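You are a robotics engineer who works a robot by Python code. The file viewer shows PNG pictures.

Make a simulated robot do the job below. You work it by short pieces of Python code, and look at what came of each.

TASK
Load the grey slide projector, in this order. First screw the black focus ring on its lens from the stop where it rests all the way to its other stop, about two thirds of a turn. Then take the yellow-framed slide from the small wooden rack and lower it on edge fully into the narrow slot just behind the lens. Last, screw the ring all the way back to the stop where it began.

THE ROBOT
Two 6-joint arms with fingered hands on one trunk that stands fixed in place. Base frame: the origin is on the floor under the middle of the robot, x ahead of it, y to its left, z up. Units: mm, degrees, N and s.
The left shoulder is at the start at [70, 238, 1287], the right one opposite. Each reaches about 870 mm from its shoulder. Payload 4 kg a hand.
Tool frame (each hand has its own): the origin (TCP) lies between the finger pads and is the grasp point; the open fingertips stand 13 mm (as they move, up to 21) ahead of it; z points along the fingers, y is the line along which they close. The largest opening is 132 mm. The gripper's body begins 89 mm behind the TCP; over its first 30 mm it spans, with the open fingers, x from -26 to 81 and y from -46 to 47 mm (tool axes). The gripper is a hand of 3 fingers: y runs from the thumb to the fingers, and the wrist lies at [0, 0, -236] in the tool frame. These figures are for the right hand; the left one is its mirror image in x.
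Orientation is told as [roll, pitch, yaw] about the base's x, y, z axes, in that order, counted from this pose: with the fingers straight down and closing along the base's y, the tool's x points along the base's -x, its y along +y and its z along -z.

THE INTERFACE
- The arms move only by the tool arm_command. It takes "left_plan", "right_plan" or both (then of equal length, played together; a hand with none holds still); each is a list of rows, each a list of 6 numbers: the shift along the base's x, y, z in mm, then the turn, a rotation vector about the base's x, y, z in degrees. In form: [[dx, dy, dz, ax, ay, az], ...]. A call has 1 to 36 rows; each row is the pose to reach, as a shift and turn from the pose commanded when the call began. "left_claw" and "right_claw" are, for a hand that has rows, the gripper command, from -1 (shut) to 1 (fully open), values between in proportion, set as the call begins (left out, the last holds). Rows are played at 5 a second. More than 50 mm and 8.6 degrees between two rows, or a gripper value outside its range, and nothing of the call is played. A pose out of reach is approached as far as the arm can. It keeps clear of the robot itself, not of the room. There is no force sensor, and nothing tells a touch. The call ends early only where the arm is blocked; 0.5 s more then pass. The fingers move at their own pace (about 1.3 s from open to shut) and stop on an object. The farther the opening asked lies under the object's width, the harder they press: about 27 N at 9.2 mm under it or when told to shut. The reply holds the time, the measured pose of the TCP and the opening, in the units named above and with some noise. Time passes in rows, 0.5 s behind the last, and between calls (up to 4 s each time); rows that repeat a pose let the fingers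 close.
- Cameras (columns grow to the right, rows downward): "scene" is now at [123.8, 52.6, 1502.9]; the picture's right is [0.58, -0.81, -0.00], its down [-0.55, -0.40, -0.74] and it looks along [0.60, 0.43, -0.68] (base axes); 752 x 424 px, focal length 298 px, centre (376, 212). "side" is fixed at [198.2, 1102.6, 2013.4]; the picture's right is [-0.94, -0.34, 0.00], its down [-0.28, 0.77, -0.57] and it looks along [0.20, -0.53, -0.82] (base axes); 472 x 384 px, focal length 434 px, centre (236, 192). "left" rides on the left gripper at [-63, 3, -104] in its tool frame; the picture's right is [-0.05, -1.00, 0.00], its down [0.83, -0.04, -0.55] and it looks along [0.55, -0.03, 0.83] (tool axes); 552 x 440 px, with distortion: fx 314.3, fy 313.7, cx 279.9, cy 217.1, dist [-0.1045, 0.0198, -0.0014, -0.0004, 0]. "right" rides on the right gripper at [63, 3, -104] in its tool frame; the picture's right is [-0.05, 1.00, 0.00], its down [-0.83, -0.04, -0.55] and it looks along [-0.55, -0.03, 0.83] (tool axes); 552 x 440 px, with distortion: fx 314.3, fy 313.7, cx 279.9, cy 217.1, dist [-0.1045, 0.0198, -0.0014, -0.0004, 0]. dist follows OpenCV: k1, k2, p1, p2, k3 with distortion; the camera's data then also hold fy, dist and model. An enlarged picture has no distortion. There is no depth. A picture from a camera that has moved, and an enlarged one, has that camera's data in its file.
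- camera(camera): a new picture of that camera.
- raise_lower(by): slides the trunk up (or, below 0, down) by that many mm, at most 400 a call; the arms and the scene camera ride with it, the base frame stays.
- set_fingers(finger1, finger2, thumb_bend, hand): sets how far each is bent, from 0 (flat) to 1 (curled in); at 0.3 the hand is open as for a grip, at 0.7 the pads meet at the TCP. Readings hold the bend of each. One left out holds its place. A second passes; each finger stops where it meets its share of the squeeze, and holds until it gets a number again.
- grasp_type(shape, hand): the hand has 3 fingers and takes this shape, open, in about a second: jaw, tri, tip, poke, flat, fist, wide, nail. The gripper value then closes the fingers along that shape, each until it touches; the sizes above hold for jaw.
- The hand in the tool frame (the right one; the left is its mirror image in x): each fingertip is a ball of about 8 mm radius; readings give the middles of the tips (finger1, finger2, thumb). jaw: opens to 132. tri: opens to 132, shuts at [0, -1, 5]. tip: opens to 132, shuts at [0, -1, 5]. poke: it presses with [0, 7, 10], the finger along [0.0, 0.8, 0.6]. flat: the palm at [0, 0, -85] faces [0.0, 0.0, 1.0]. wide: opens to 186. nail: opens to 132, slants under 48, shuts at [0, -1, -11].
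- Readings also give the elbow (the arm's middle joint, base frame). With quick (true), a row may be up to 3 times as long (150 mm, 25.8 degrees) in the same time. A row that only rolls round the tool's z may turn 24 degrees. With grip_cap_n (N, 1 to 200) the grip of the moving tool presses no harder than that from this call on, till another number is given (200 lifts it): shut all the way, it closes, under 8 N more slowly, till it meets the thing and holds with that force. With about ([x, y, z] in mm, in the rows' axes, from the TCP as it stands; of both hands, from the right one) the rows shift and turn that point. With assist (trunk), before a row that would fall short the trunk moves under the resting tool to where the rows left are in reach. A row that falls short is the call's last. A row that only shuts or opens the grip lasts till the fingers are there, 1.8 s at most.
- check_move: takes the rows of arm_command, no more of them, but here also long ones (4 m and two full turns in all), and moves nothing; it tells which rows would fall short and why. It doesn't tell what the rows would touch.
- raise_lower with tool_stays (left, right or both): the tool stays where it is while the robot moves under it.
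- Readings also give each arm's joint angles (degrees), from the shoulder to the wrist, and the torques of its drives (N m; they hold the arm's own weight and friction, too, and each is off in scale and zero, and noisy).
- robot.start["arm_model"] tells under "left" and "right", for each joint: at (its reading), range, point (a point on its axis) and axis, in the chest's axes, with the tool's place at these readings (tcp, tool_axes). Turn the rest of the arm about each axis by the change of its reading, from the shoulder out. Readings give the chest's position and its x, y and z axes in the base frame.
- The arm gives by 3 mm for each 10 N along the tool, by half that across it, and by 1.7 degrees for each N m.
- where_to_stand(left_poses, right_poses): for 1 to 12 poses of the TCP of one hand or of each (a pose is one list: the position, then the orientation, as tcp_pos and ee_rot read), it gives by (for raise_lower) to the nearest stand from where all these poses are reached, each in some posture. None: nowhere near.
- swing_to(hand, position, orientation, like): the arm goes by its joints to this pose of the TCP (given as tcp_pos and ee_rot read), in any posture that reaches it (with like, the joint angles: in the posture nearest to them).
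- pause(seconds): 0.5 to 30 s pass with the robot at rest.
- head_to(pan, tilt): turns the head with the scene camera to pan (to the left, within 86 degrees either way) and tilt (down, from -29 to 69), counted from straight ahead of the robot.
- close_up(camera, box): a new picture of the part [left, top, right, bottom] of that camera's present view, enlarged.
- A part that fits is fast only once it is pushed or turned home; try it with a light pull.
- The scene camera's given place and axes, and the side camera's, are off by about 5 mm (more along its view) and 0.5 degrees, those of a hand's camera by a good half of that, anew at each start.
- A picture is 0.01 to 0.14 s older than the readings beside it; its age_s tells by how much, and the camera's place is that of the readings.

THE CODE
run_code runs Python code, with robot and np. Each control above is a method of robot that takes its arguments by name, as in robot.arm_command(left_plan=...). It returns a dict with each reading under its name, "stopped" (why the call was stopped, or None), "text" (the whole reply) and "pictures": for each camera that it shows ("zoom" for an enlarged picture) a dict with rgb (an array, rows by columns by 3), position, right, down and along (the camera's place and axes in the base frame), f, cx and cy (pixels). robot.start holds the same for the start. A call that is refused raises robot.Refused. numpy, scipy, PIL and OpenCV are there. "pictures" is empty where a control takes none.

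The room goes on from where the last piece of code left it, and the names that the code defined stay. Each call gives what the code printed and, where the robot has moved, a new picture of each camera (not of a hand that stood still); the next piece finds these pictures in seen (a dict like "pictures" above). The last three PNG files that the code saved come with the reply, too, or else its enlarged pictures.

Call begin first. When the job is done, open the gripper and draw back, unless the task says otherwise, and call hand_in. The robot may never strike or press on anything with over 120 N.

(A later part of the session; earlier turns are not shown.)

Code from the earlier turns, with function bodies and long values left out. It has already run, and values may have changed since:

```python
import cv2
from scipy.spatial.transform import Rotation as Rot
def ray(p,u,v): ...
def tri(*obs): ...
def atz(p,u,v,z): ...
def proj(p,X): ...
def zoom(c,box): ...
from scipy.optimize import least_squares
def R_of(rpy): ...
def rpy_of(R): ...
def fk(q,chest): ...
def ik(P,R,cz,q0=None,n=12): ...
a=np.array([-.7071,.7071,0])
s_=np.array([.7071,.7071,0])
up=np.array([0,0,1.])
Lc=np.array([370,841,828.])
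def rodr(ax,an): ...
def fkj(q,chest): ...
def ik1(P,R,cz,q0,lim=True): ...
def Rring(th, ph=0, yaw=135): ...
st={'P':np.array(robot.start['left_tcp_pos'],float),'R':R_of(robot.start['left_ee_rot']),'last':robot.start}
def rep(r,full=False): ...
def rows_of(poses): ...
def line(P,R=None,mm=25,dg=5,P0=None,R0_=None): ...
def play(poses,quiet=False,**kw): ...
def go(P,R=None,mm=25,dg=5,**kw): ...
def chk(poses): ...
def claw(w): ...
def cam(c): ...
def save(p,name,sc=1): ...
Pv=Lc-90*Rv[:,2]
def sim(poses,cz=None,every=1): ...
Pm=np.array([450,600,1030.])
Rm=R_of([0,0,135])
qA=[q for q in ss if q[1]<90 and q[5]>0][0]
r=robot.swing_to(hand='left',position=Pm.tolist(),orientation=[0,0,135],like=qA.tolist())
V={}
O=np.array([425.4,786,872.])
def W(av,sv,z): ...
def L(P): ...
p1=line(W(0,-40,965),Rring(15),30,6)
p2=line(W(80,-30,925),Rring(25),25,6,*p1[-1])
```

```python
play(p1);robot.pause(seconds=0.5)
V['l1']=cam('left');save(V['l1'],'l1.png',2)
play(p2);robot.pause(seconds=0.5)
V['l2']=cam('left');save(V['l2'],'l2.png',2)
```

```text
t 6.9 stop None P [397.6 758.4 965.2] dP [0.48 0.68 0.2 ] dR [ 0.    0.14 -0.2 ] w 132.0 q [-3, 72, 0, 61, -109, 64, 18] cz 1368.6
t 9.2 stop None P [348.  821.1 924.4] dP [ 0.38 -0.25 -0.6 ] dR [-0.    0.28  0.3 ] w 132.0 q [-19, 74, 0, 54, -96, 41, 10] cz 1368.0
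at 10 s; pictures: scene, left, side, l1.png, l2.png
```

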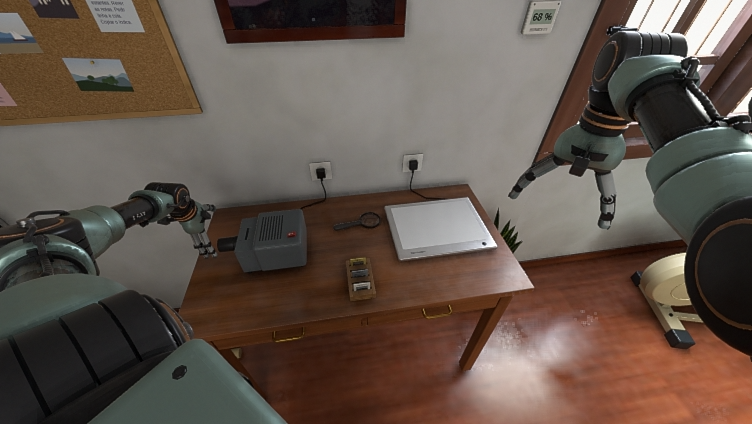

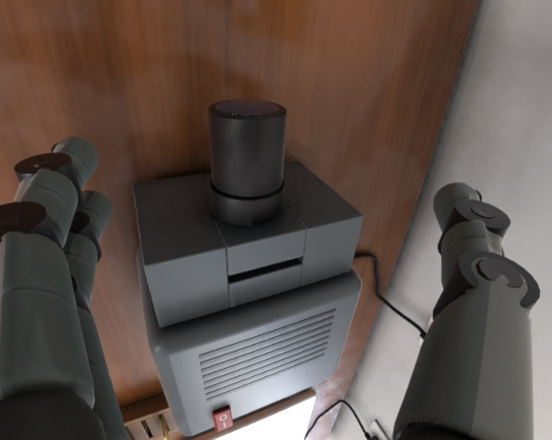

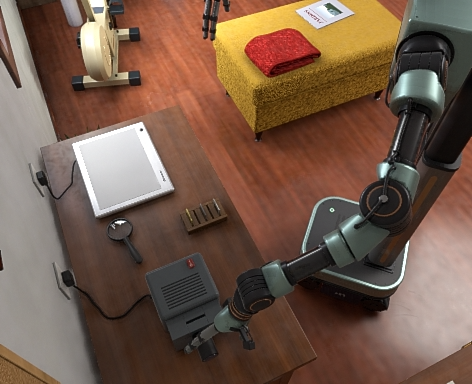

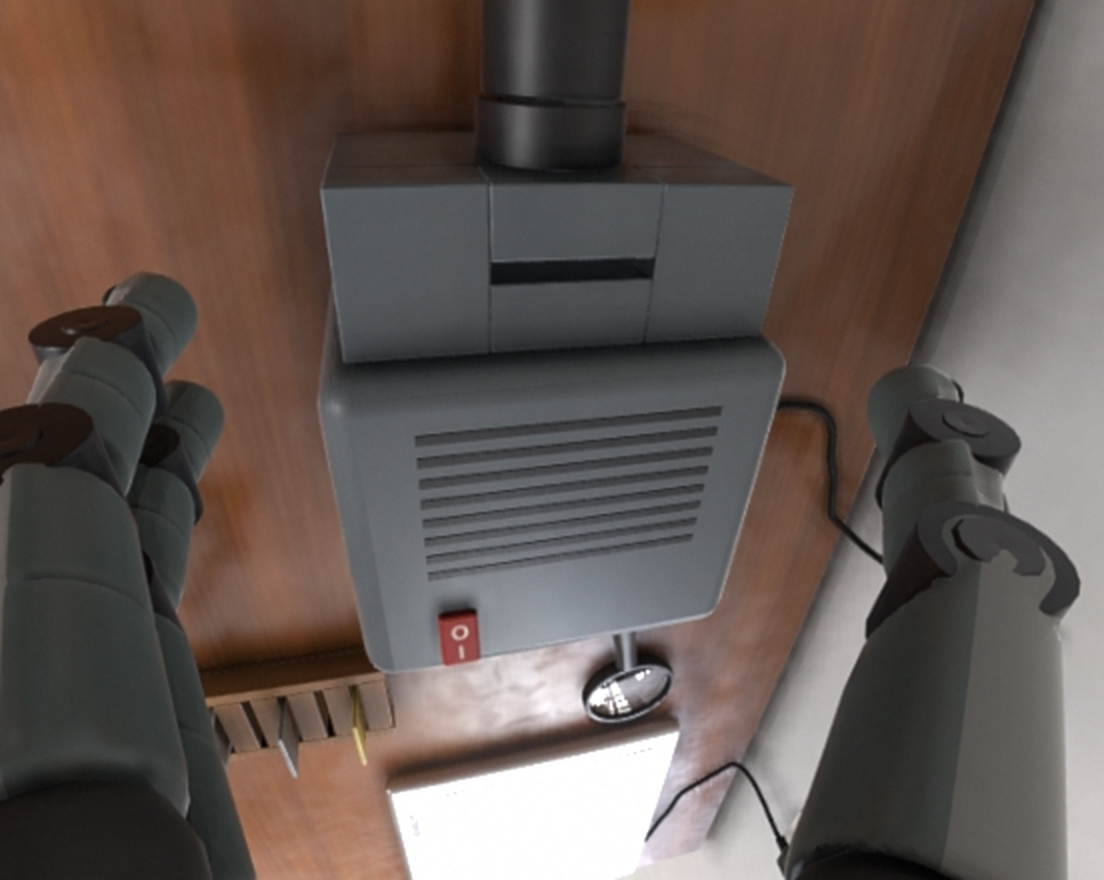

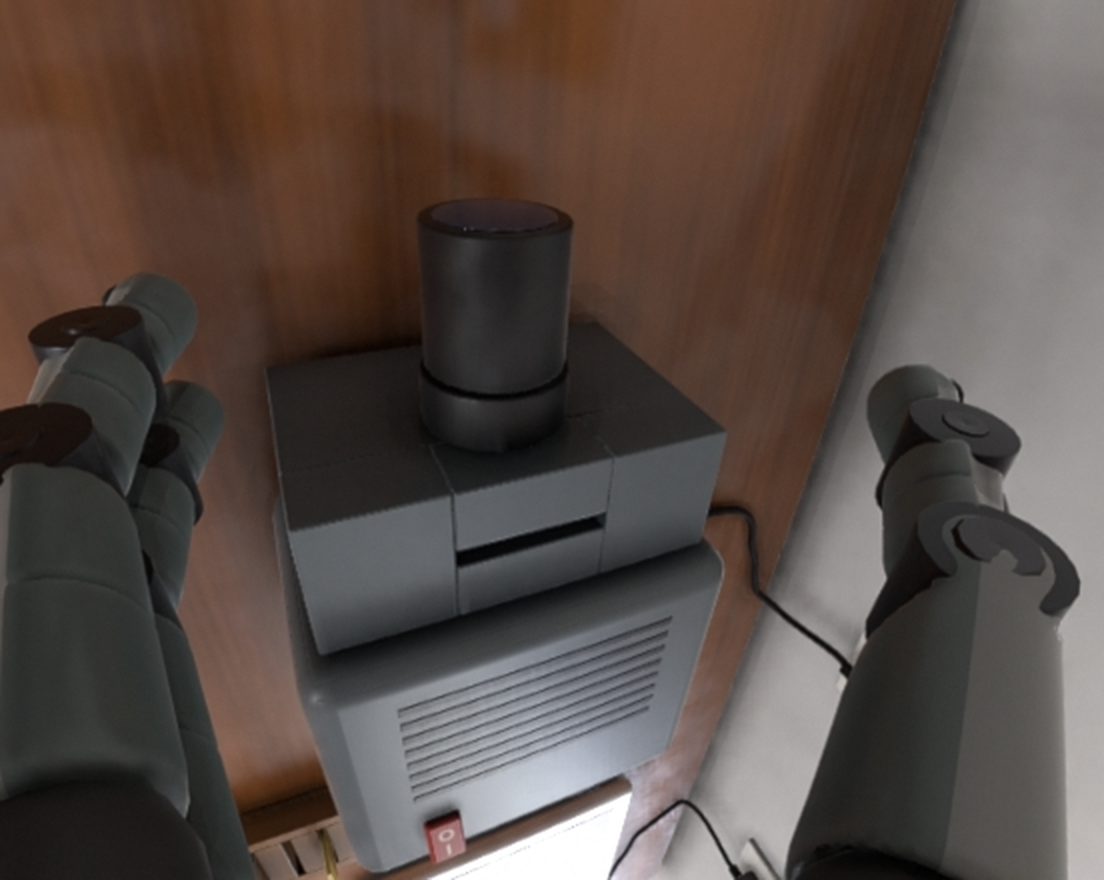

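```python
def gam(p,g=0.5,k=1.0):
    return (np.clip(k*(p['rgb']/255.)**g,0,1)*255).astype(np.uint8)
V['z2']=zoom('left',[165,90,340,230]);save(gam(V['z2'],.55,1.2),'a.png',2)
V['z2b']=zoom('left',[200,90,300,170]);save(gam(V['z2b'],.55,1.2),'b.png',2)
V['z2c']=zoom('left',[125,150,375,350]);save(gam(V['z2c'],.7,1.1),'c.png',2)
def h(u,v): return ((u+.5)/2-.5,(v+.5)/2-.5)
for n,p,q in [('front near',(321,188),(290,531)),('front far',(794,186),(725,432)),('back near',(343,362),(319,653)),('slot n front',(491,261),(456,551)),('slot f front',(655,258),(604,514)),('slot n back',(491,285),(457,567)),('slot f back',(652,279),(603,529)),('seam n',(488,183),(453,492)),('seam f',(664,183),(613,458))]:
    X,e=tri((V['l1'],*h(*p)),(V['l2'],*h(*q)));print(n,X,L(X),e)
```

```text
front near [348.25 741.06 875.32] [ 22.78 -86.33 875.32] [0.5, 0.5]
front far [454.19 845.79 874.79] [ 21.91  62.63 874.79] [0.4, 0.4]
back near [386.06 701.7  874.05] [-31.79 -87.43 874.05] [0.4, 0.4]
slot n front [397.99 757.77 875.31] [ -0.58 -39.34 875.31] [0.1, 0.1]
slot f front [437.22 795.35 875.18] [ -1.74  14.97 875.18] [0.3, 0.3]
slot n back [403.8  752.15 874.5 ] [ -8.66 -39.2  874.5 ] [0.2, 0.2]
slot f back [442.47 790.32 875.1 ] [ -9.02  15.12 875.1 ] [0.1, 0.1]
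seam n [381.47 774.2  874.28] [ 22.72 -39.4  874.28] [0.5, 0.5]
seam f [420.19 812.72 875.42] [ 22.58  15.21 875.42] [0.1, 0.1]
at 10 s; pictures: a.png, b.png, c.png
```

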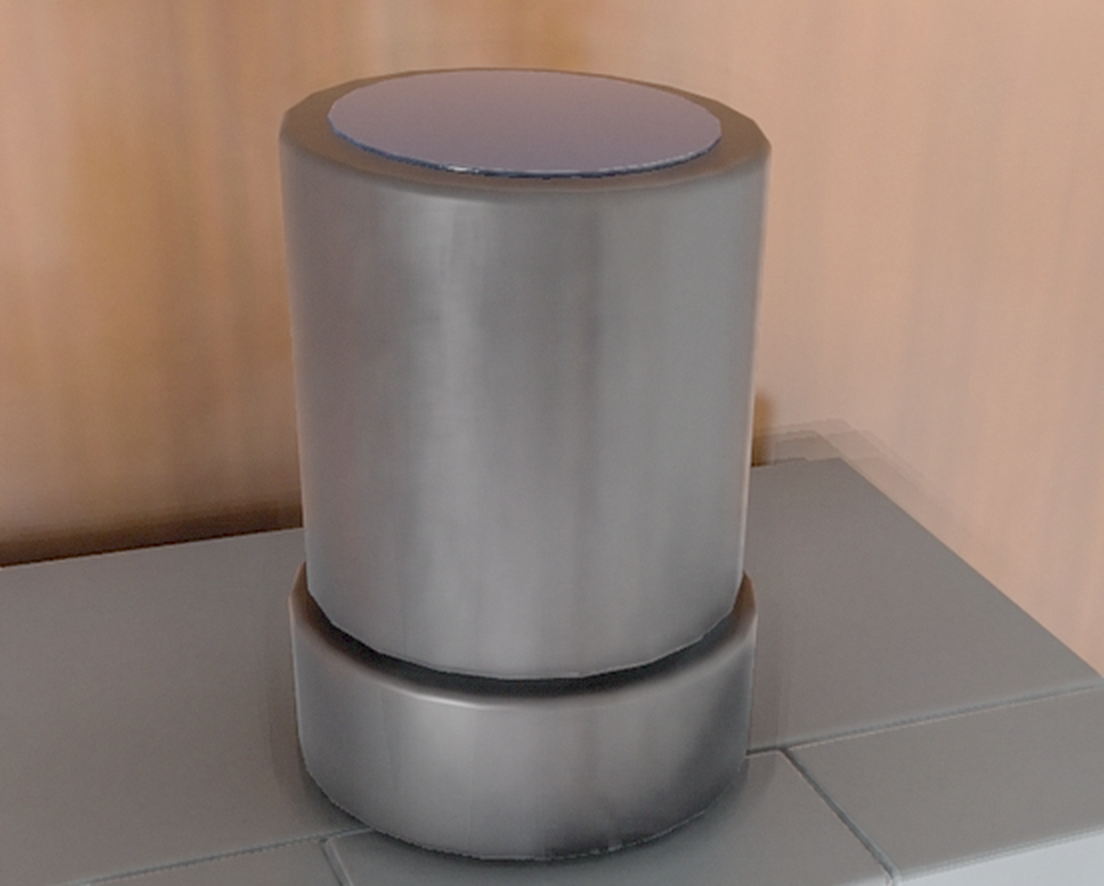

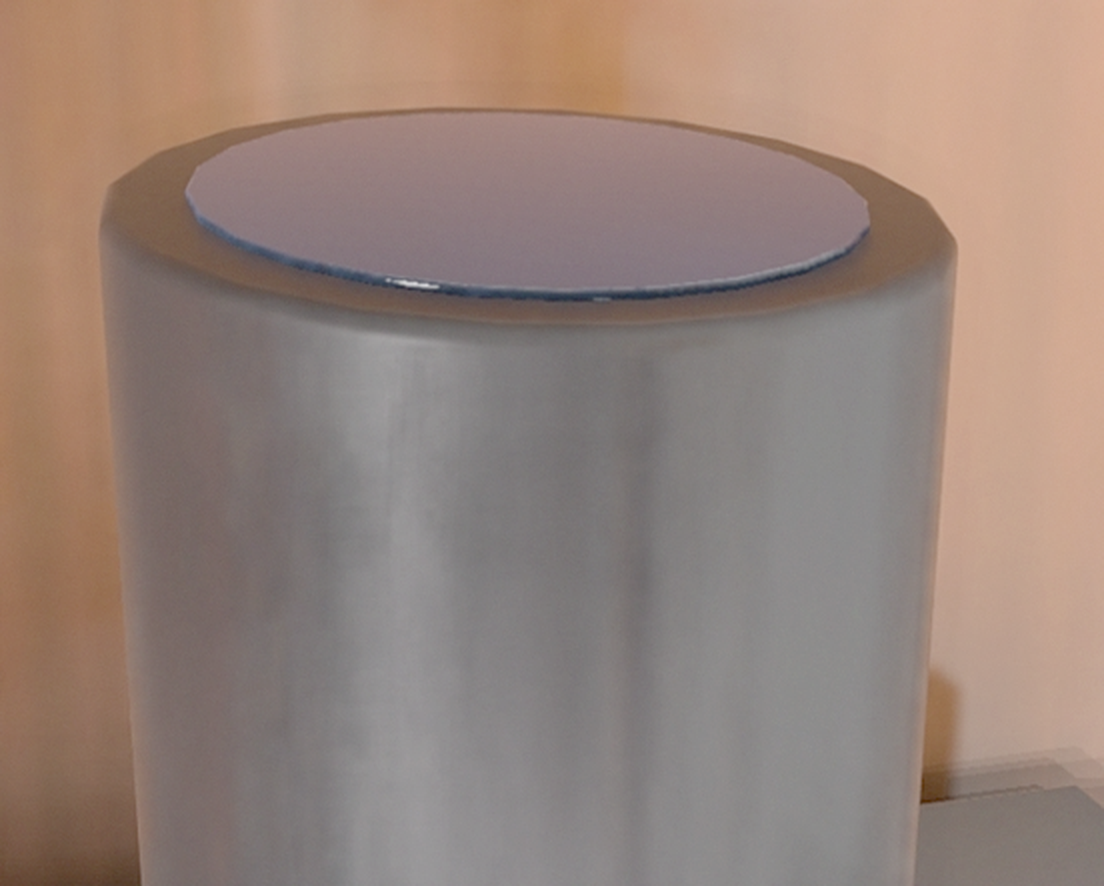

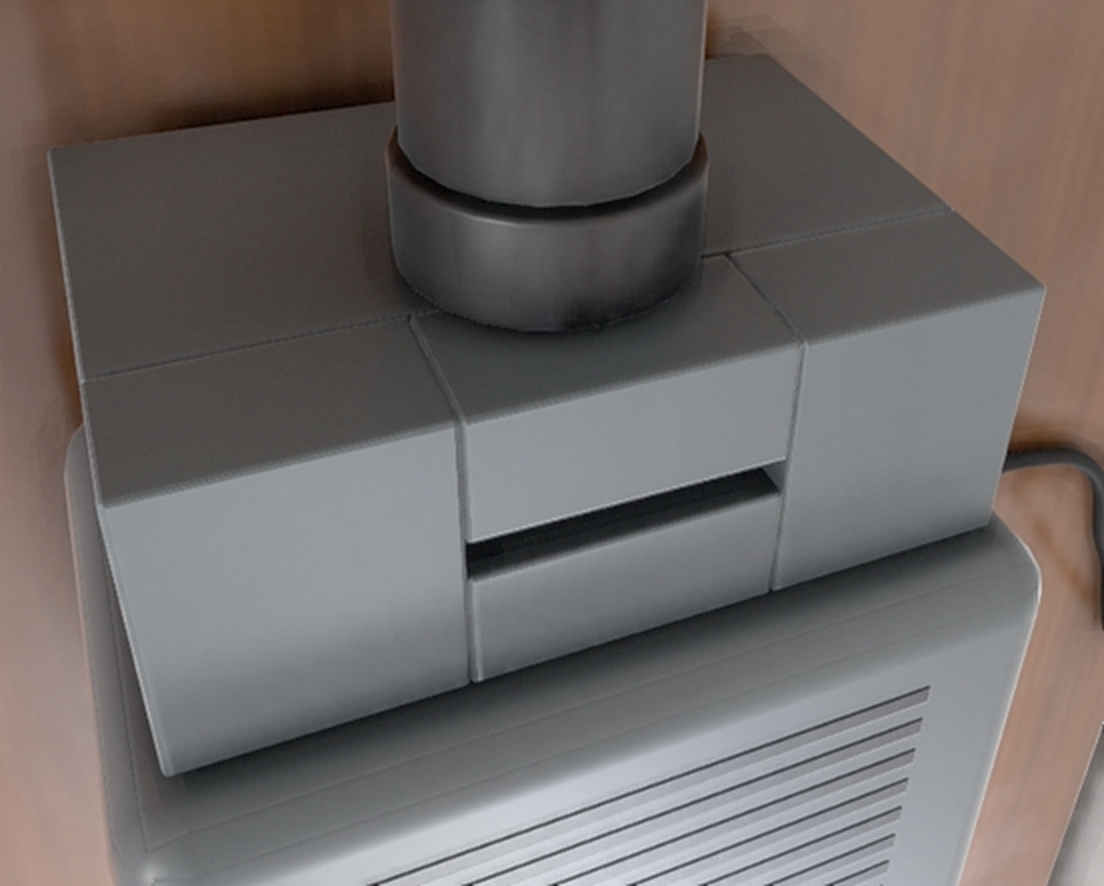

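```python
O=np.array([420.4,773.9,875.]);yawp=44.7
s_=np.array([np.cos(np.radians(yawp)),np.sin(np.radians(yawp)),0]);a=np.cross(up,s_)
def ata(p,u,v,av):
    o,d=ray(p,u,v);return L(o+d*(av-(o-O)@a)/(d@a))
col=[(302,765),(320,797),(360,823),(420,847),(520,861),(600,856),(660,838),(715,805),(745,765)]
rb=[(310,598),(345,635),(400,660),(470,675),(530,680),(600,673),(660,657),(700,637),(740,595)]
gl=[(187,195),(230,150),(330,123),(480,111),(650,122),(780,157),(867,210),(830,255),(720,283),(560,291),(400,275),(260,243)]
sil=[(V['z2'],282,150),(V['z2'],305,560),(V['z2'],770,160),(V['z2'],745,560),(V['l1'],483,10),(V['l1'],482,85),(V['l1'],629,10),(V['l1'],621,85)]
def res(x):
    s0,z0,rc,rr,rg,ab,ag=x;o=[]
    for pts,p,av,r in [(col,V['z2'],27.4,rc),(rb,V['z2'],ab,rr),(gl,V['z2b'],ag,rg)]:
        for q in pts:
            X=ata(p,*h(*q),av);o.append((np.hypot(X[1]-s0,X[2]-z0)-r)*.5)
    for p,u,v in sil:
        oo,d=ray(p,*h(u,v));n=np.cross(d,a);n/=np.linalg.norm(n);o.append(abs((W(0,s0,z0)-oo)@n)-rr)
    return np.array(o)
f=least_squares(res,[0,830,26,24,20,48,100]);print(f.x,f.fun)
for q in [(82,381),(411,317),(728,255),(953,209),(50,151),(770,56),(103,505),(1044,287)]: print(ata(V['z2c'],*h(*q),27.4))
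```

```text
[  0.45 834.92  25.82  23.68  19.01  48.73  98.34] [ 0.12  0.18 -0.12 -0.18 -0.16  0.02 -0.03 -0.01  0.19  0.17  0.1   0.03 -0.02  0.11 -0.05 -0.12 -0.13  0.23 -0.03 -0.2  -0.08  0.24  0.3  -0.38
 -0.03  0.1   0.21  0.18 -0.18 -0.14 -0.13  0.31  0.36  0.69 -0.31  0.1  -0.33 -0.85]
[ 27.4  -74.3  847.76]
[ 27.4  -26.82 847.75]
[ 27.4   28.36 847.65]
[ 27.4   75.26 846.93]
[ 27.4  -74.31 773.34]
[ 27.4   75.35 773.64]
[ 27.4  -73.87 875.59]
[ 27.4   74.84 874.8 ]
at 10 s; pictures: none, as the robot has not moved
```

```python
FT={}
for w in [90,70,48,24,10,0]:
    r=play([(st['P'],st['R'])]*2,left_claw=claw(w),quiet=True)
    FT[w]=(np.array(r['left_fingertips']),cam('left'))
    print(w,r['left_width'],r['left_bend'],r['left_fingertips'])
def tool2w(r,X): return np.array(r['left_tcp_pos'])+R_of(r['left_ee_rot'])@np.array(X)
camT={'position':np.array([-63,3,-104.]),'f':314.3,'fy':313.7,'cx':279.9,'cy':217.1,'dist':V['l2']['dist']}
p=V['l2'];r=st['last']
p=FT[0][1];Rm_=R_of(r['left_ee_rot'])
print(Rm_.T@(p['position']-r['left_tcp_pos']),[Rm_.T@p[k] for k in ['right','down','along']])
ims=[]
for w in [70,48,24,0]:
    ft,p=FT[w];im=cv2.resize(gam(p,.7),None,fx=3,fy=3,interpolation=cv2.INTER_CUBIC)
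    for X in ft:
        Xw=st['P']+st['R']@X;d=Xw-p['position'];dist=np.linalg.norm(d);d/=dist
        e1=np.cross(d,[0,0,1]);e1/=np.linalg.norm(e1);e2=np.cross(d,e1)
        for t in np.linspace(0,2*np.pi,40):
            u=(proj(p,Xw+8*(np.cos(t)*e1+np.sin(t)*e2))+.5)*3-.5;cv2.circle(im,(int(round(u[0])),int(round(u[1]))),1,(0,255,0),-1)
    ims.append(im[330:780,400:1300])
save(np.vstack([np.hstack(ims[:2]),np.hstack(ims[2:])]),'a.png')
```

```text
90 88.7 [0.43, 0.43, 0.44] [[-12.0, 51.6, 6.1], [12.0, 51.7, 5.5], [-0.5, -53.6, 4.2]]
70 70.0 [0.49, 0.49, 0.49] [[-11.9, 41.7, 5.6], [11.6, 42.5, 5.9], [0.2, -44.0, 4.6]]
48 47.8 [0.56, 0.56, 0.55] [[-11.7, 31.2, 4.9], [12.0, 31.0, 3.9], [0.3, -32.0, 3.9]]
24 23.9 [0.63, 0.63, 0.63] [[-11.8, 19.1, 4.9], [12.3, 20.0, 5.0], [-0.3, -20.1, 4.1]]
10 9.1 [0.67, 0.67, 0.67] [[-12.0, 13.6, 4.5], [11.8, 13.0, 5.3], [-0.7, -12.1, 3.7]]
0 0.1 [0.73, 0.73, 0.73] [[-11.5, 1.7, 2.0], [11.8, 1.1, 3.1], [-0.2, -2.1, 2.6]]
[ -63.36    3.06 -105.25] [array([-0.05, -1.  ,  0.  ]), array([ 0.83, -0.05, -0.55]), array([ 0.55, -0.03,  0.83])]
at 18 s; pictures: scene, left, side, a.png
```

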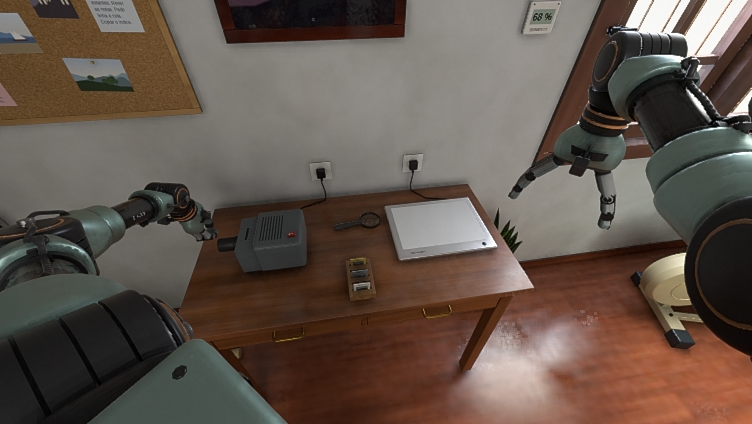

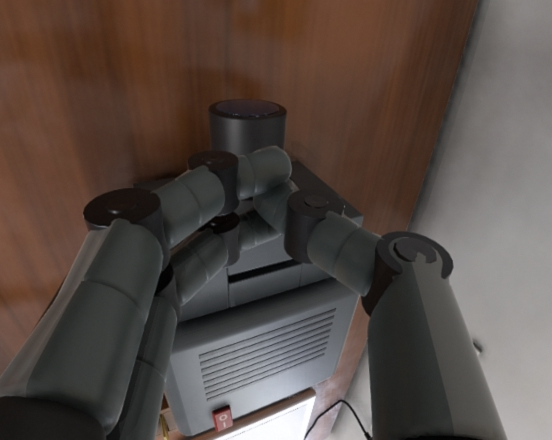

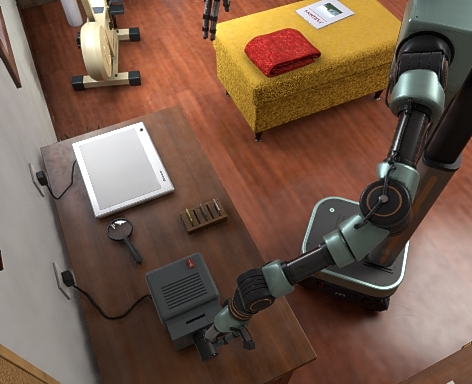

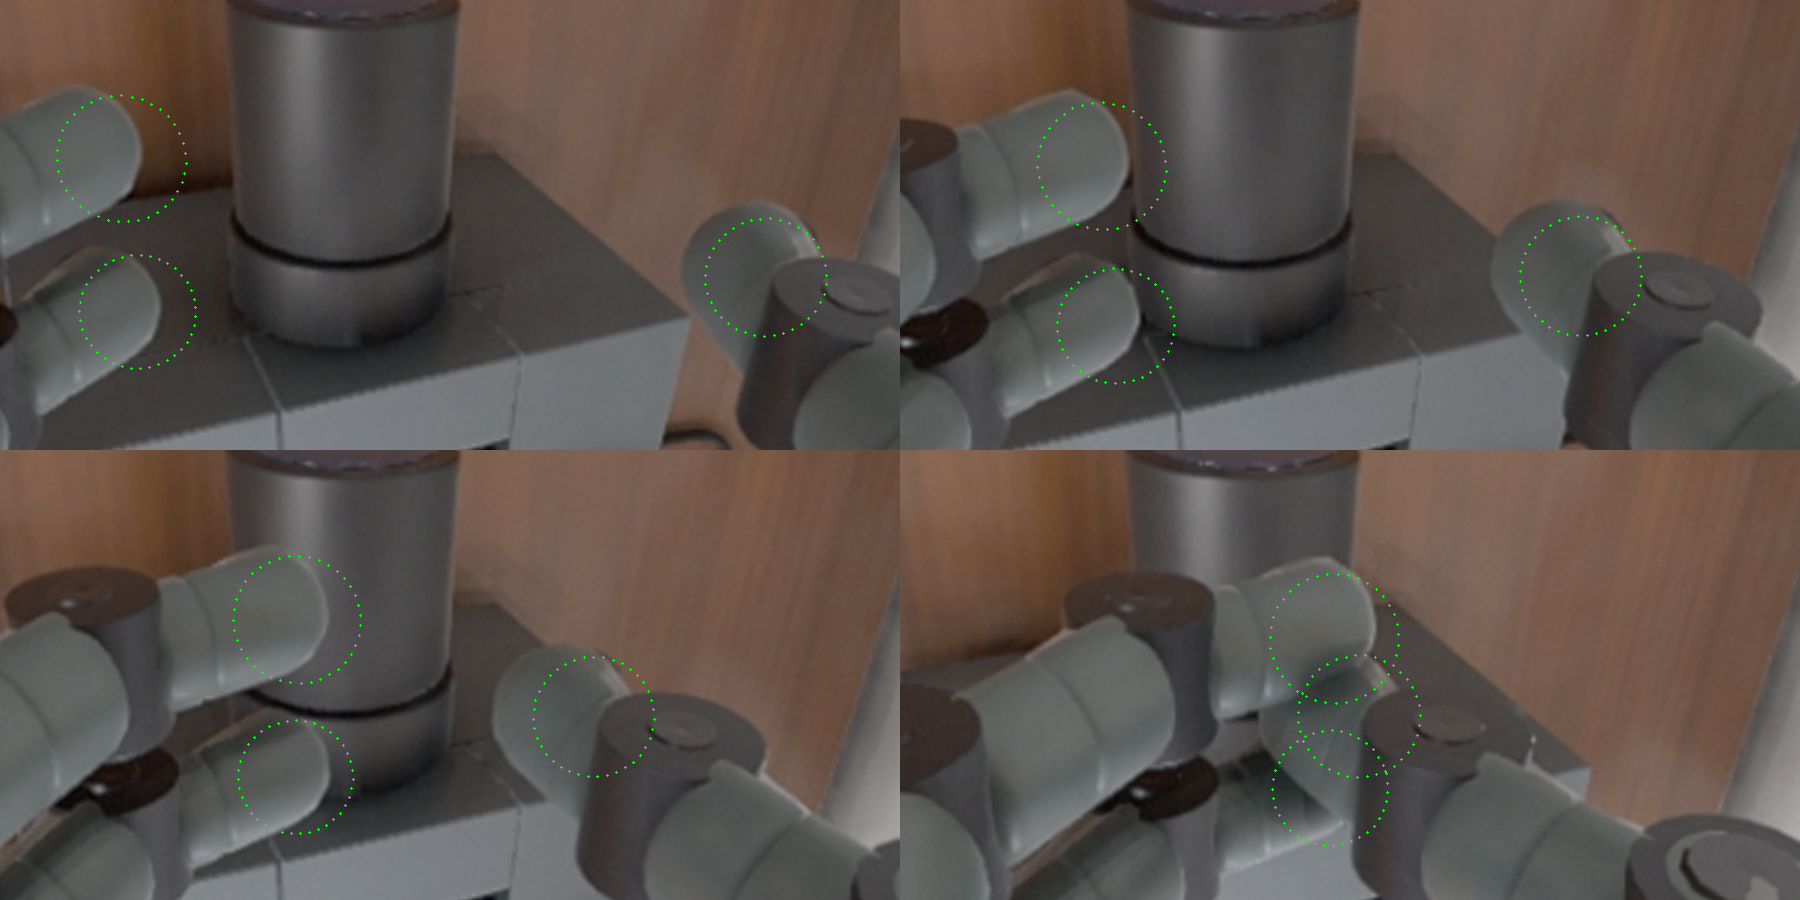

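```python
play([(st['P'],st['R'])]*2,left_claw=1,quiet=True)
def Rt(th,yaw): return rodr(-a,np.radians(th))@R_of([0,0,yaw])
views=[(W(10,-40,965),Rt(18,135)),(W(0,-30,975),Rt(18,45)),(W(-15,-35,975),Rt(18,-15)),(W(0,-40,975),Rt(18,100)),(W(0,-40,975),Rt(18,215))]
ps=[];P0,R0_=st['P'],st['R']
for P,R in views:
    ps+=line(P,R,30,8,P0,R0_);P0,R0_=P,R
sim(ps,every=4)
```

```text
0 [360. 799. 938.] [-19.  76.   0.  58. -98.  44.  15.] 0.1 elbow [  73.  549. 1284.]
4 [387. 753. 967.] [-20.  80.   0.  67. -99.  51.  10.] 0.1 elbow [  81.  554. 1309.]
8 [392. 753. 970.] [ -17.   79.    0.   67. -101.   54.  -20.] 0.1 elbow [  82.  553. 1302.]
12 [397. 753. 973.] [ -14.   78.    0.   66. -103.   56.  -51.] 0.0 elbow [  83.  551. 1296.]
16 [401. 749. 975.] [ -13.   77.    0.   67. -105.   57.  -80.] 0.0 elbow [  84.  551. 1293.]
20 [404. 742. 975.] [ -13.   77.    0.   68. -105.   57. -108.] 0.0 elbow [  84.  551. 1293.]
24 [404. 740. 975.] [ -14.   78.    0.   69. -105.   56. -107.] 0.0 elbow [  83.  552. 1297.]
28 [400. 741. 975.] [ -17.   79.    0.   69. -102.   55.  -77.] 0.1 elbow [  83.  553. 1304.]
32 [397. 743. 975.] [ -19.   81.    0.   70. -100.   53.  -46.] 0.1 elbow [  83.  555. 1313.]
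36 [393. 745. 975.] [-23.  83.   0.  70. -96.  50. -15.] 0.1 elbow [  84.  557. 1324.]
40 [392. 746. 975.] [-24.  84.   0.  70. -95.  49.  15.] 0.0 elbow [  85.  557. 1328.]
44 [392. 746. 975.] [-24.  84.   0.  70. -95.  49.  46.] 0.0 elbow [  85.  557. 1328.]
48 [392. 746. 975.] [-24.  84.   0.  70. -95.  49.  77.] 0.0 elbow [  85.  557. 1328.]
52 [392. 746. 975.] [-24.  84.   0.  70. -95.  49. 107.] 0.0 elbow [  85.  557. 1328.]
at 19 s; pictures: scene, left, side
```

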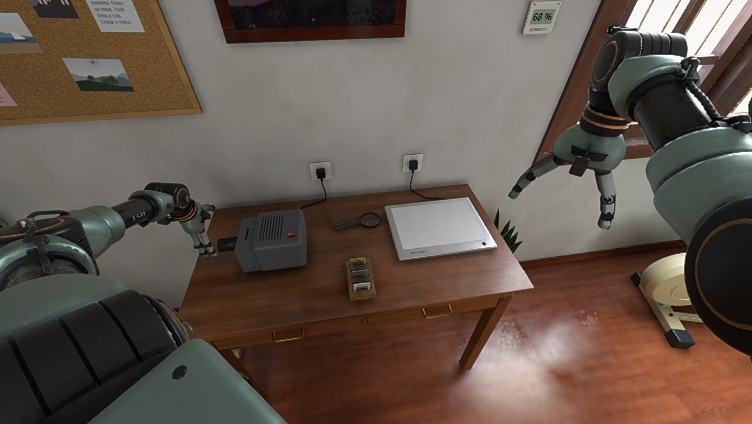

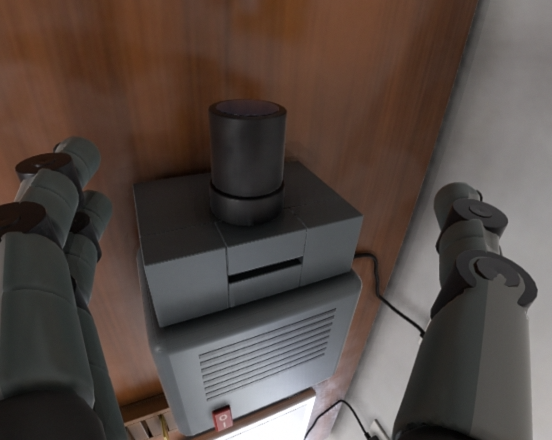

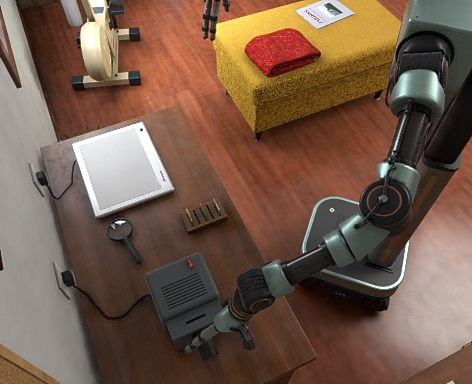

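```python
def snap(c='left',n=4,box=None):
    ps=[cam(c) if box is None else zoom(c,box) for _ in range(n)]
    p=dict(ps[0])
    for k in ['position','right','down','along']: p[k]=np.mean([q[k] for q in ps],0)
    M=np.array([p['right'],p['down'],p['along']]);U,_,Vt=np.linalg.svd(M);M=U@Vt
    p['right'],p['down'],p['along']=M
    p['rgb']=np.mean([q['rgb'] for q in ps],0).round().astype(np.uint8)
    p['sd']=np.std([q['position'] for q in ps],0)
    return p
CV=[snap(n=6)]
views=[(W(25,-25,965),Rt(14,135)),(W(5,-20,965),Rt(12,45)),(W(-20,-20,965),Rt(10,-30)),(W(-10,-25,965),Rt(12,100)),(W(0,-25,965),Rt(12,220))]
for P,R in views:
    go(P,R,30,8);robot.pause(seconds=0.5);CV.append(snap(n=6));print(CV[-1]['sd'])
save(np.vstack([np.hstack([c['rgb'] for c in CV[:3]]),np.hstack([c['rgb'] for c in CV[3:]])]),'a.png')
```

```text
t 20.5 stop None P [385.5 774.6 963.5] dP [ 0.45  0.51 -1.5 ] dR [-0.09  0.19  0.01] w 131.7 q [-1, 71, 0, 56, -108, 65, 13] cz 1368.0
[0. 0. 0.]
t 24.0 stop None P [403.2 762.1 964.8] dP [ 0.53 -1.29 -0.2 ] dR [-0.1   0.19 -0.09] w 131.7 q [9, 66, 0, 54, -117, 72, -78] cz 1368.0
[0. 0. 0.]
t 27.0 stop None P [421.  744.1 965.2] dP [ 0.75 -1.52  0.2 ] dR [-0.08 -0.04  0.02] w 131.7 q [16, 63, 0, 52, -123, 77, -152] cz 1367.8
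[0. 0. 0.]
t 31.9 stop None P [409.  749.9 965.1] dP [-0.66  0.69  0.1 ] dR [-0.04  0.21  0.03] w 131.7 q [7, 67, 0, 57, -117, 72, -19] cz 1367.8
[0. 0. 0.]
t 36.1 stop None P [402.1 755.7 965.3] dP [-0.53 -0.62  0.3 ] dR [-0.11 -0.02 -0.02] w 131.7 q [6, 67, 0, 56, -115, 71, 99] cz 1367.8
[0. 0. 0.]
at 37 s; pictures: scene, left, side, a.png
```

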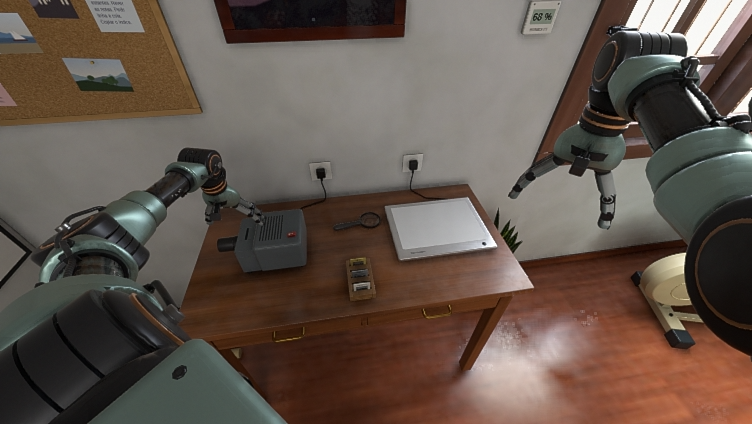

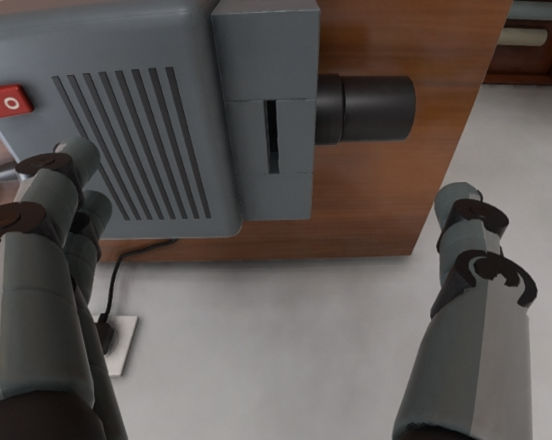

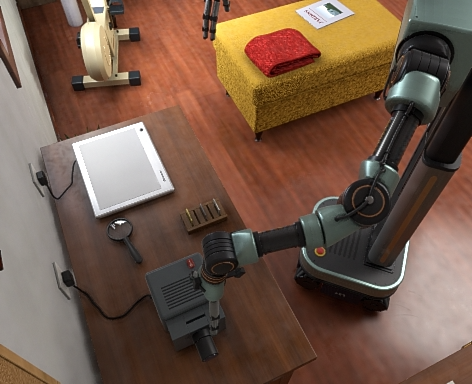

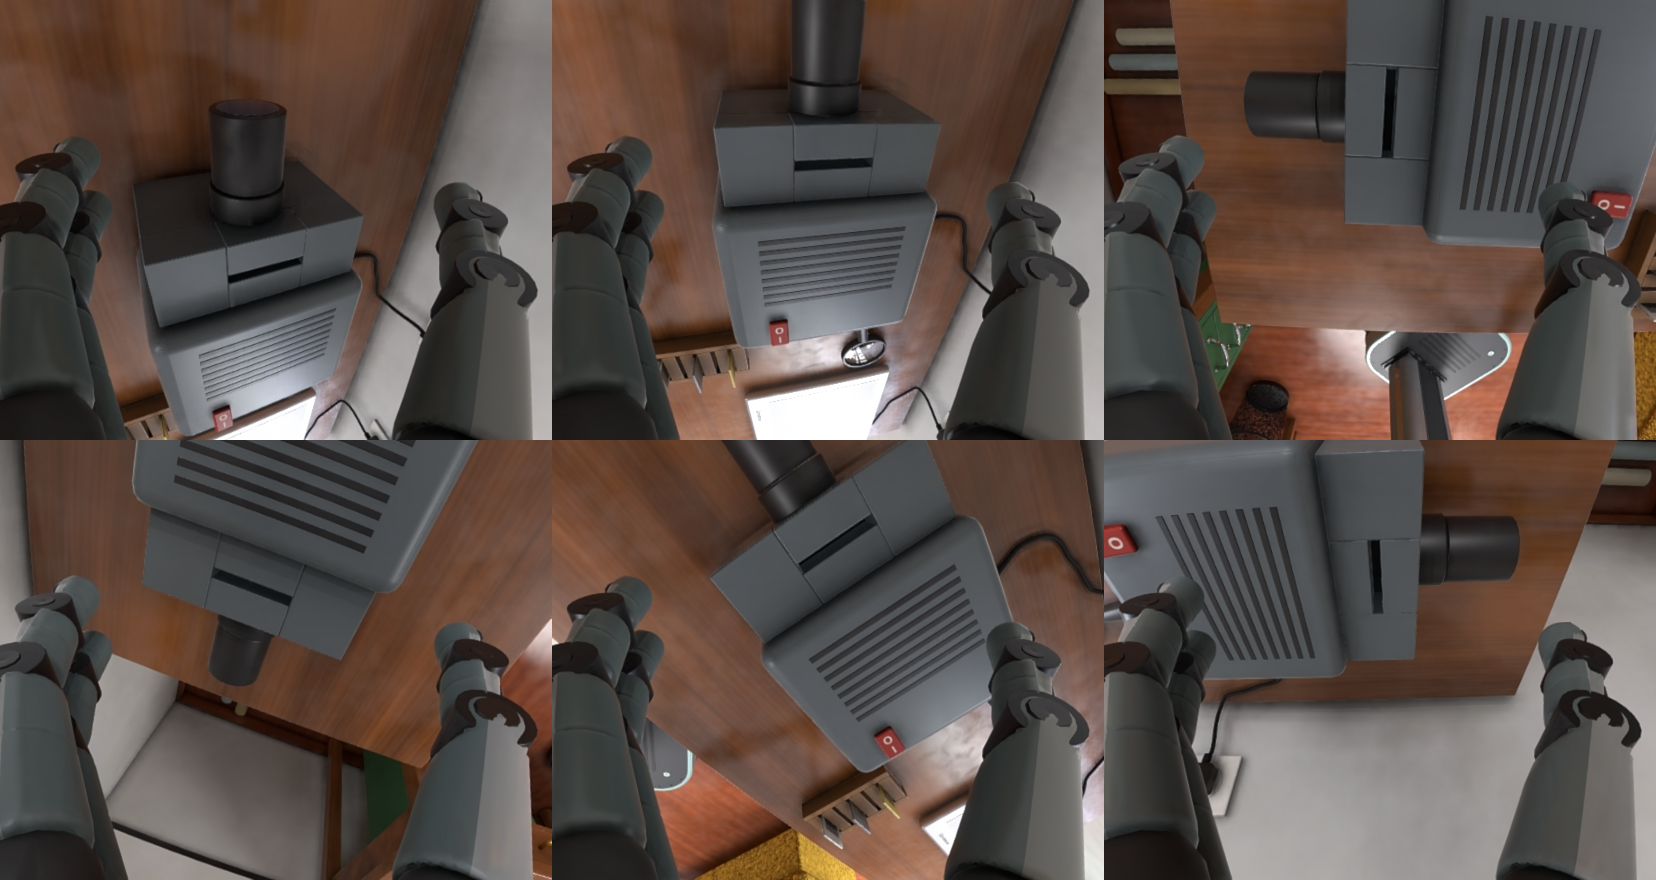

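```python
off=[(0,0),(552,0),(1104,0),(0,440),(552,440),(1104,440)]
pk=[dict(FN=(145,265),FF=(362,216),SNF=(228,275),SFF=(302,257),SNB=(228,283),SFB=(301,264),V1N=(199,355),V1F=(336,308),V7N=(207,401),V7F=(326,355)),
dict(FN=(714,127),FF=(939,125),SNF=(794,160),SFF=(873,158),SNB=(794,171),SFB=(872,168),V1N=(758,241),V1F=(905,227),V7N=(765,307),V7F=(893,287)),
dict(FN=(1345,222),SNF=(1382,157),SNB=(1393,157),SFF=(1386,68),SFB=(1399,68),V1N=(1460,209),V1F=(1485,17),V7F=(1601,30)),
dict(FN=(341,659),FF=(143,584),SFF=(212,577),SFB=(215,567),SNF=(289,606),SNB=(293,596),V1F=(174,482),V1N=(364,554)),
dict(FN=(711,578),SNF=(799,565),SNB=(805,574),SFF=(871,515),SFB=(876,525),V1N=(808,660),V1F=(957,565),V7N=(858,721),V7F=(991,635)),
dict(FN=(1423,449),FF=(1415,659),SNF=(1380,540),SNB=(1368,541),SFF=(1383,613),SFB=(1373,613),V1N=(1278,507),V1F=(1315,658),V7N=(1156,517))]
obs=[(i,k,np.array(v,float)-off[i]) for i,d in enumerate(pk) for k,v in d.items()]
names=list(pk[0])
def fix(p,c):
    M=np.array([p['right'],p['down'],p['along']]).T
    q=dict(p);q['position']=p['position']+M@c[:3];M2=M@Rot.from_rotvec(np.radians(c[3:6])).as_matrix()
    q['right'],q['down'],q['along']=M2.T;return q
X0=np.array([tri(*[(CV[i],*u) for i,k,u in obs if k==n])[0] for n in names])
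def res(x):
    c=x[:6];X=x[6:36].reshape(-1,3);d=x[36:].reshape(-1,6)
    ps=[fix(fix(p,c),d[i]) for i,p in enumerate(CV)]
    return np.r_[np.concatenate([(proj(ps[i],X[names.index(k)])-u)/.6 for i,k,u in obs]),c[:3]/3,c[3:]/.3,(d[:,:3]/.4).ravel(),(d[:,3:]/.1).ravel()]
f=least_squares(res,np.r_[np.zeros(6),X0.ravel(),np.zeros(36)])
CAL=f.x[:6];print('cal',CAL,'sd',np.sqrt(np.diag(np.linalg.inv(f.jac.T@f.jac)))[:9],'rms',np.sqrt(np.mean(f.fun[:2*len(obs)]**2))*.6)
PX={n:X for n,X in zip(names,f.x[6:36].reshape(-1,3))}
for n in names: print(n,PX[n],L(PX[n]))
print(f.x[36:].reshape(-1,6))
ims=[]
for w in [70,48,24,0]:
    ft,p=FT[w];p=fix(p,CAL);im=cv2.resize(gam(p,.7),None,fx=3,fy=3,interpolation=cv2.INTER_CUBIC)
    for X in ft:
        Xw=p2[-1][0]+p2[-1][1]@X;d=Xw-p['position'];d/=np.linalg.norm(d)
        e1=np.cross(d,[0,0,1]);e1/=np.linalg.norm(e1);e2=np.cross(d,e1)
        for t in np.linspace(0,2*np.pi,40):
            u=(proj(p,Xw+8*(np.cos(t)*e1+np.sin(t)*e2))+.5)*3-.5;cv2.circle(im,(int(round(u[0])),int(round(u[1]))),1,(0,255,0),-1)
    ims.append(im[330:780,400:1300])
save(np.vstack([np.hstack(ims[:2]),np.hstack(ims[2:])]),'a.png')
```

```text
cal [ 3.47  0.9   1.38 -0.29  0.07 -0.09] sd [0.68 1.41 1.99 0.15 0.2  0.24 0.51 0.61 2.47] rms 0.7496794160641156
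FN [353.37 741.4  874.6 ] [ 24.05 -70.51 874.6 ]
FF [459.07 846.39 875.92] [ 24.32  78.47 875.92]
SNF [403.88 758.27 875.08] [  0.51 -22.73 875.08]
SFF [441.94 796.24 876.5 ] [  0.73  31.02 876.5 ]
SNB [409.01 753.15 875.17] [ -6.74 -22.69 875.17]
SFB [447.15 791.19 876.09] [ -6.53  31.17 876.09]
V1N [419.84 702.48 891.65] [-50.37 -50.64 891.65]
V1F [498.36 780.09 891.87] [-50.44  59.77 891.87]
V7N [466.05 655.55 892.91] [-116.23  -50.8   892.91]
V7F [544.39 735.72 894.11] [-114.35   61.27  894.11]
[[ 0.09 -0.14 -0.16  0.01  0.06  0.  ]
 [-0.03  0.7  -0.04 -0.12  0.04 -0.08]
 [ 0.03 -0.   -0.17 -0.01  0.05 -0.1 ]
 [-0.12 -0.28  0.14  0.06 -0.02 -0.03]
 [-0.25 -0.17  0.27 -0.01 -0.16  0.18]
 [ 0.35 -0.1  -0.03  0.04  0.04  0.03]]
at 37 s; pictures: a.png
```

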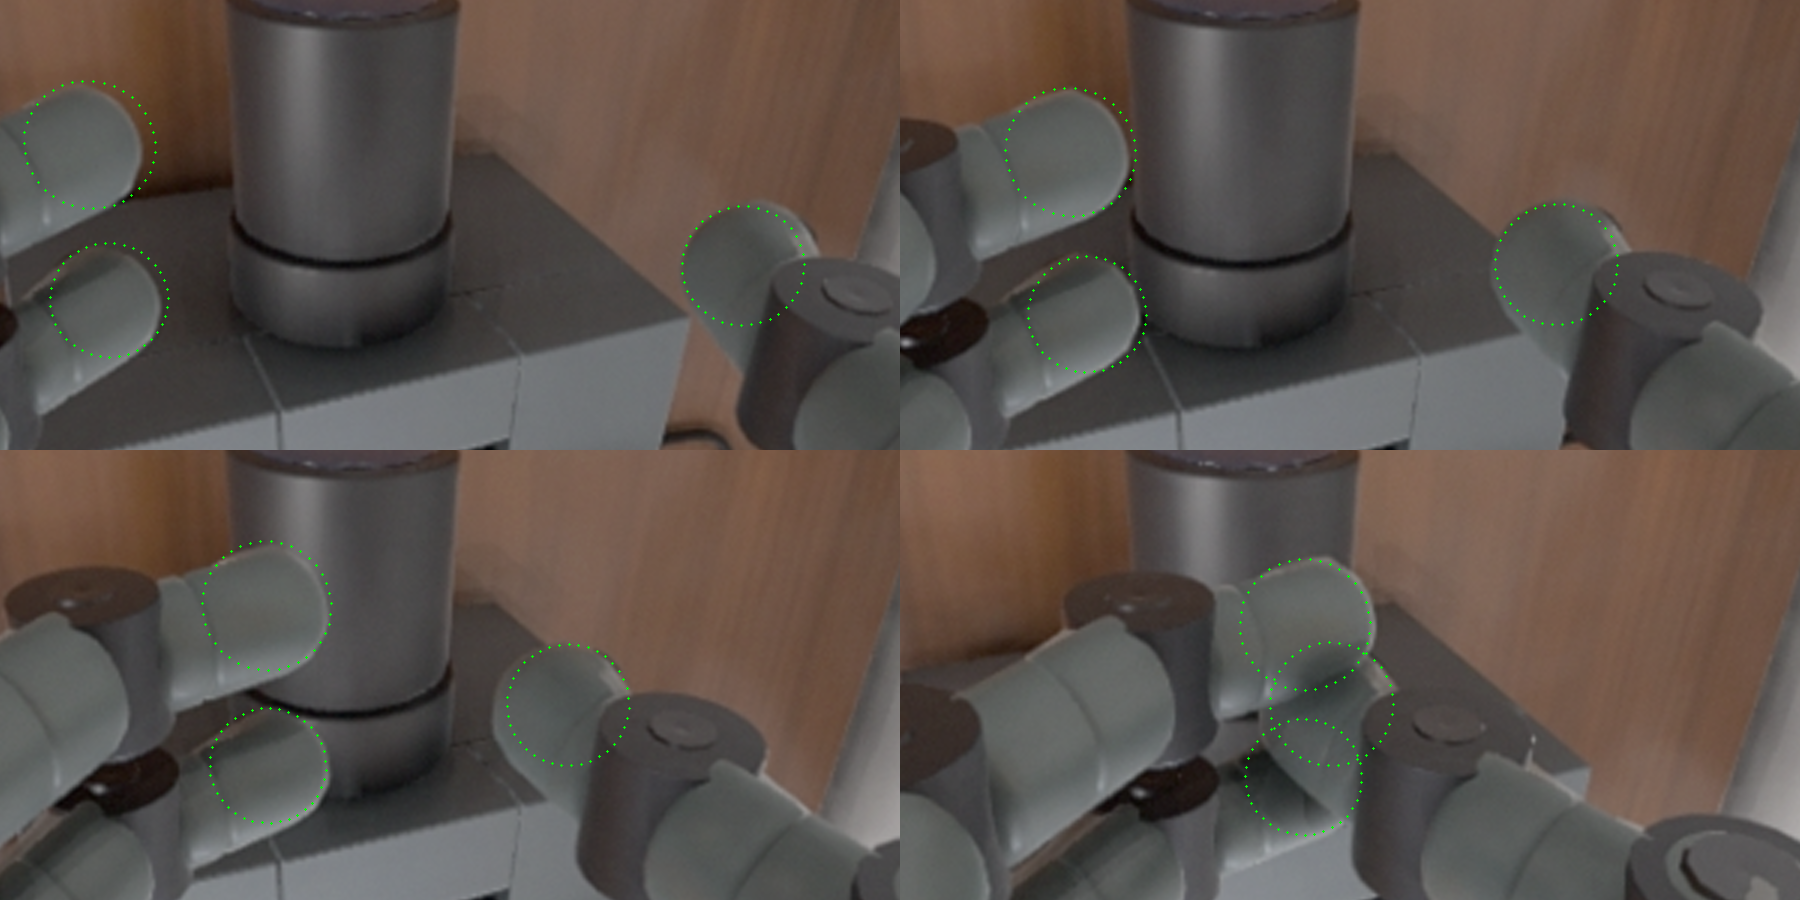

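```python
O=np.mean([PX[k] for k in ['SNF','SFF','SNB','SFB']],0);yawp=44.8
s_=np.array([np.cos(np.radians(yawp)),np.sin(np.radians(yawp)),0]);a=np.cross(up,s_);print(O)
def res(x):
    s0,z0,rc,rr,rg,ab,ag=x;o=[]
    for pts,p,av,r in [(col,V['z2'],27.4,rc),(rb,V['z2'],ab,rr),(gl,V['z2b'],ag,rg)]:
        for q in pts:
            X=ata(fix(p,CAL),*h(*q),av);o.append((np.hypot(X[1]-s0,X[2]-z0)-r)*.5)
    for p,u,v in sil[:4]:
        oo,d=ray(fix(p,CAL),*h(u,v));n=np.cross(d,a);n/=np.linalg.norm(n);o.append(abs((W(0,s0,z0)-oo)@n)-rr)
    for i,u,v in [(2,1270,72),(2,1310,72),(2,1270,135),(2,1310,137),(5,1460,517),(5,1500,517),(5,1460,581),(5,1500,579),(3,210,660),(3,259,672),(1,792,30),(1,863,30)]:
        oo,d=ray(fix(CV[i],CAL),u-off[i][0],v-off[i][1]);n=np.cross(d,a);n/=np.linalg.norm(n);o.append(abs((W(0,s0,z0)-oo)@n)-rr)
    return np.array(o)
f=least_squares(res,[0,830,26,24,20,48,100]);print(f.x,f.fun)
def Rring(th,ph=0): return rodr(-a,np.radians(th))@rodr(s_,-np.radians(ph))@R_of([0,0,yawp+90])
ZR=835.5
def ringpose(th,av=75,ph=0,back=0,dy=0):
    R=Rring(th,ph);return W(av,0,ZR)-(3.5+back)*R[:,2]+dy*R[:,1],R
for cz in [1290,1275,1260]:
  for ph in [-8,0]:
    q=np.array([17,65,0,33,-116,60,-6.]);out=[]
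    for th in range(15,56,5):
        q2,e,pts=ik1(*ringpose(th,ph=ph),cz,q,lim=False)
        if e<1:q=q2
        out.append((th,q[[1,3,4,5,6]].round().astype(int).tolist() if e<1 else None))
    print(cz,ph,out)
```

```text
[425.5  774.71 875.71]
[  0.61 835.07  26.18  23.27  18.91  48.41  98.73] [ 0.18  0.26 -0.04 -0.11 -0.14 -0.   -0.08 -0.11  0.04  0.52  0.3   0.1  -0.05  0.03 -0.13 -0.16 -0.1   0.39  0.19 -0.03 -0.03  0.15  0.17 -0.43
 -0.03  0.06  0.11  0.07 -0.21 -0.03  0.64  1.11  0.69  1.05 -0.44  0.44 -0.98 -0.67 -0.69 -0.84  0.33 -0.72 -1.26  0.78  0.02  0.07]
1290 -8 [(15, [57, 23, -139, 61, -4]), (20, [60, 38, -130, 57, 6]), (25, [63, 47, -126, 51, 14]), (30, [65, 54, -126, 44, 23]), (35, [67, 58, -129, 37, 33]), (40, [67, 62, -137, 31, 45]), (45, [67, 64, -149, 27, 59]), (50, [66, 65, -165, 24, 74]), (55, [64, 66, -182, 23, 89])]
1290 0 [(15, None), (20, [61, 31, -117, 56, -7]), (25, [64, 42, -110, 48, 1]), (30, [67, 49, -106, 39, 7]), (35, [69, 54, -107, 30, 14]), (40, [70, 58, -112, 22, 24]), (45, [69, 60, -126, 15, 40]), (50, [68, 62, -153, 11, 66]), (55, [66, 62, -189, 11, 100])]
1275 -8 [(15, [59, 30, -136, 64, -1]), (20, [62, 42, -128, 59, 8]), (25, [66, 51, -124, 52, 16]), (30, [68, 57, -123, 44, 25]), (35, [70, 61, -127, 37, 36]), (40, [72, 65, -135, 30, 49]), (45, [72, 67, -149, 26, 64]), (50, [70, 68, -165, 25, 80]), (55, [68, 69, -181, 25, 94])]
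1275 0 [(15, [59, 13, -131, 61, -17]), (20, [64, 36, -115, 57, -4]), (25, [67, 46, -107, 48, 3]), (30, [70, 52, -103, 39, 10]), (35, [73, 57, -104, 29, 18]), (40, [74, 61, -111, 20, 29]), (45, [74, 63, -129, 14, 50]), (50, [73, 65, -162, 11, 82]), (55, [70, 65, -194, 12, 111])]
1260 -8 [(15, [61, 34, -134, 66, 1]), (20, [65, 46, -126, 60, 10]), (25, [68, 53, -121, 52, 18]), (30, [72, 59, -120, 44, 28]), (35, [75, 64, -123, 35, 40]), (40, [77, 67, -133, 29, 55]), (45, [77, 70, -149, 25, 73]), (50, [76, 71, -166, 25, 89]), (55, [73, 72, -181, 26, 102])]
1260 0 [(15, [62, 25, -125, 65, -11]), (20, [66, 40, -112, 58, -1]), (25, [70, 49, -104, 48, 6]), (30, [74, 55, -100, 37, 12]), (35, [78, 60, -99, 26, 21]), (40, [81, 64, -108, 16, 36]), (45, [81, 66, -139, 10, 70]), (50, [80, 68, -178, 11, 108]), (55, [76, 68, -201, 14, 126])]
at 37 s; pictures: none, as the robot has not moved
```

```python
ZR=835.3
P,R=ringpose(30)
pa=line(W(30,-25,965),Rring(14),30,8)
pb=line(P+[0,0,96],R,20,5,*pa[-1])
sim(pa+pb,every=4)
play(pa+pb)
def trunk(by):
    r=robot.raise_lower(by=by);st['P']=st['P']+[0,0,by];rep(r);return r
r=trunk(-56)
```

```text
0 [401. 758. 965.] [   8.   66.    0.   54. -117.   71.   90.] 0.0 elbow [ 118.  532. 1245.]
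4 [395. 766. 965.] [   6.   67.    0.   54. -115.   70.   59.] 0.1 elbow [ 114.  534. 1249.]
8 [390. 774. 965.] [   5.   68.    0.   53. -113.   68.   27.] 0.1 elbow [ 110.  536. 1253.]
12 [379. 803. 950.] [  -7.   71.    0.   54. -106.   52.   12.] 0.0 elbow [  88.  542. 1264.]
14 [371. 827. 934.] [ -13.   71.    0.   53. -103.   38.   10.] 0.1 elbow [  76.  541. 1260.]
t 40.1 stop None P [370.  828.6 933.8] dP [-1.41  1.9  -0.53] dR [ 0.07  0.07 -0.1 ] w 131.7 q [-17, 73, 0, 54, -100, 37, 12] cz 1369.0
t 41.3 stop None P [370.9 826.8 878. ] dP [-0.51  0.1  -0.33] dR [-0.14  0.   -0.1 ] w 131.7 q [-17, 73, 0, 55, -100, 37, 12] cz 1309.8
at 41 s; pictures: scene, right, left, side
```

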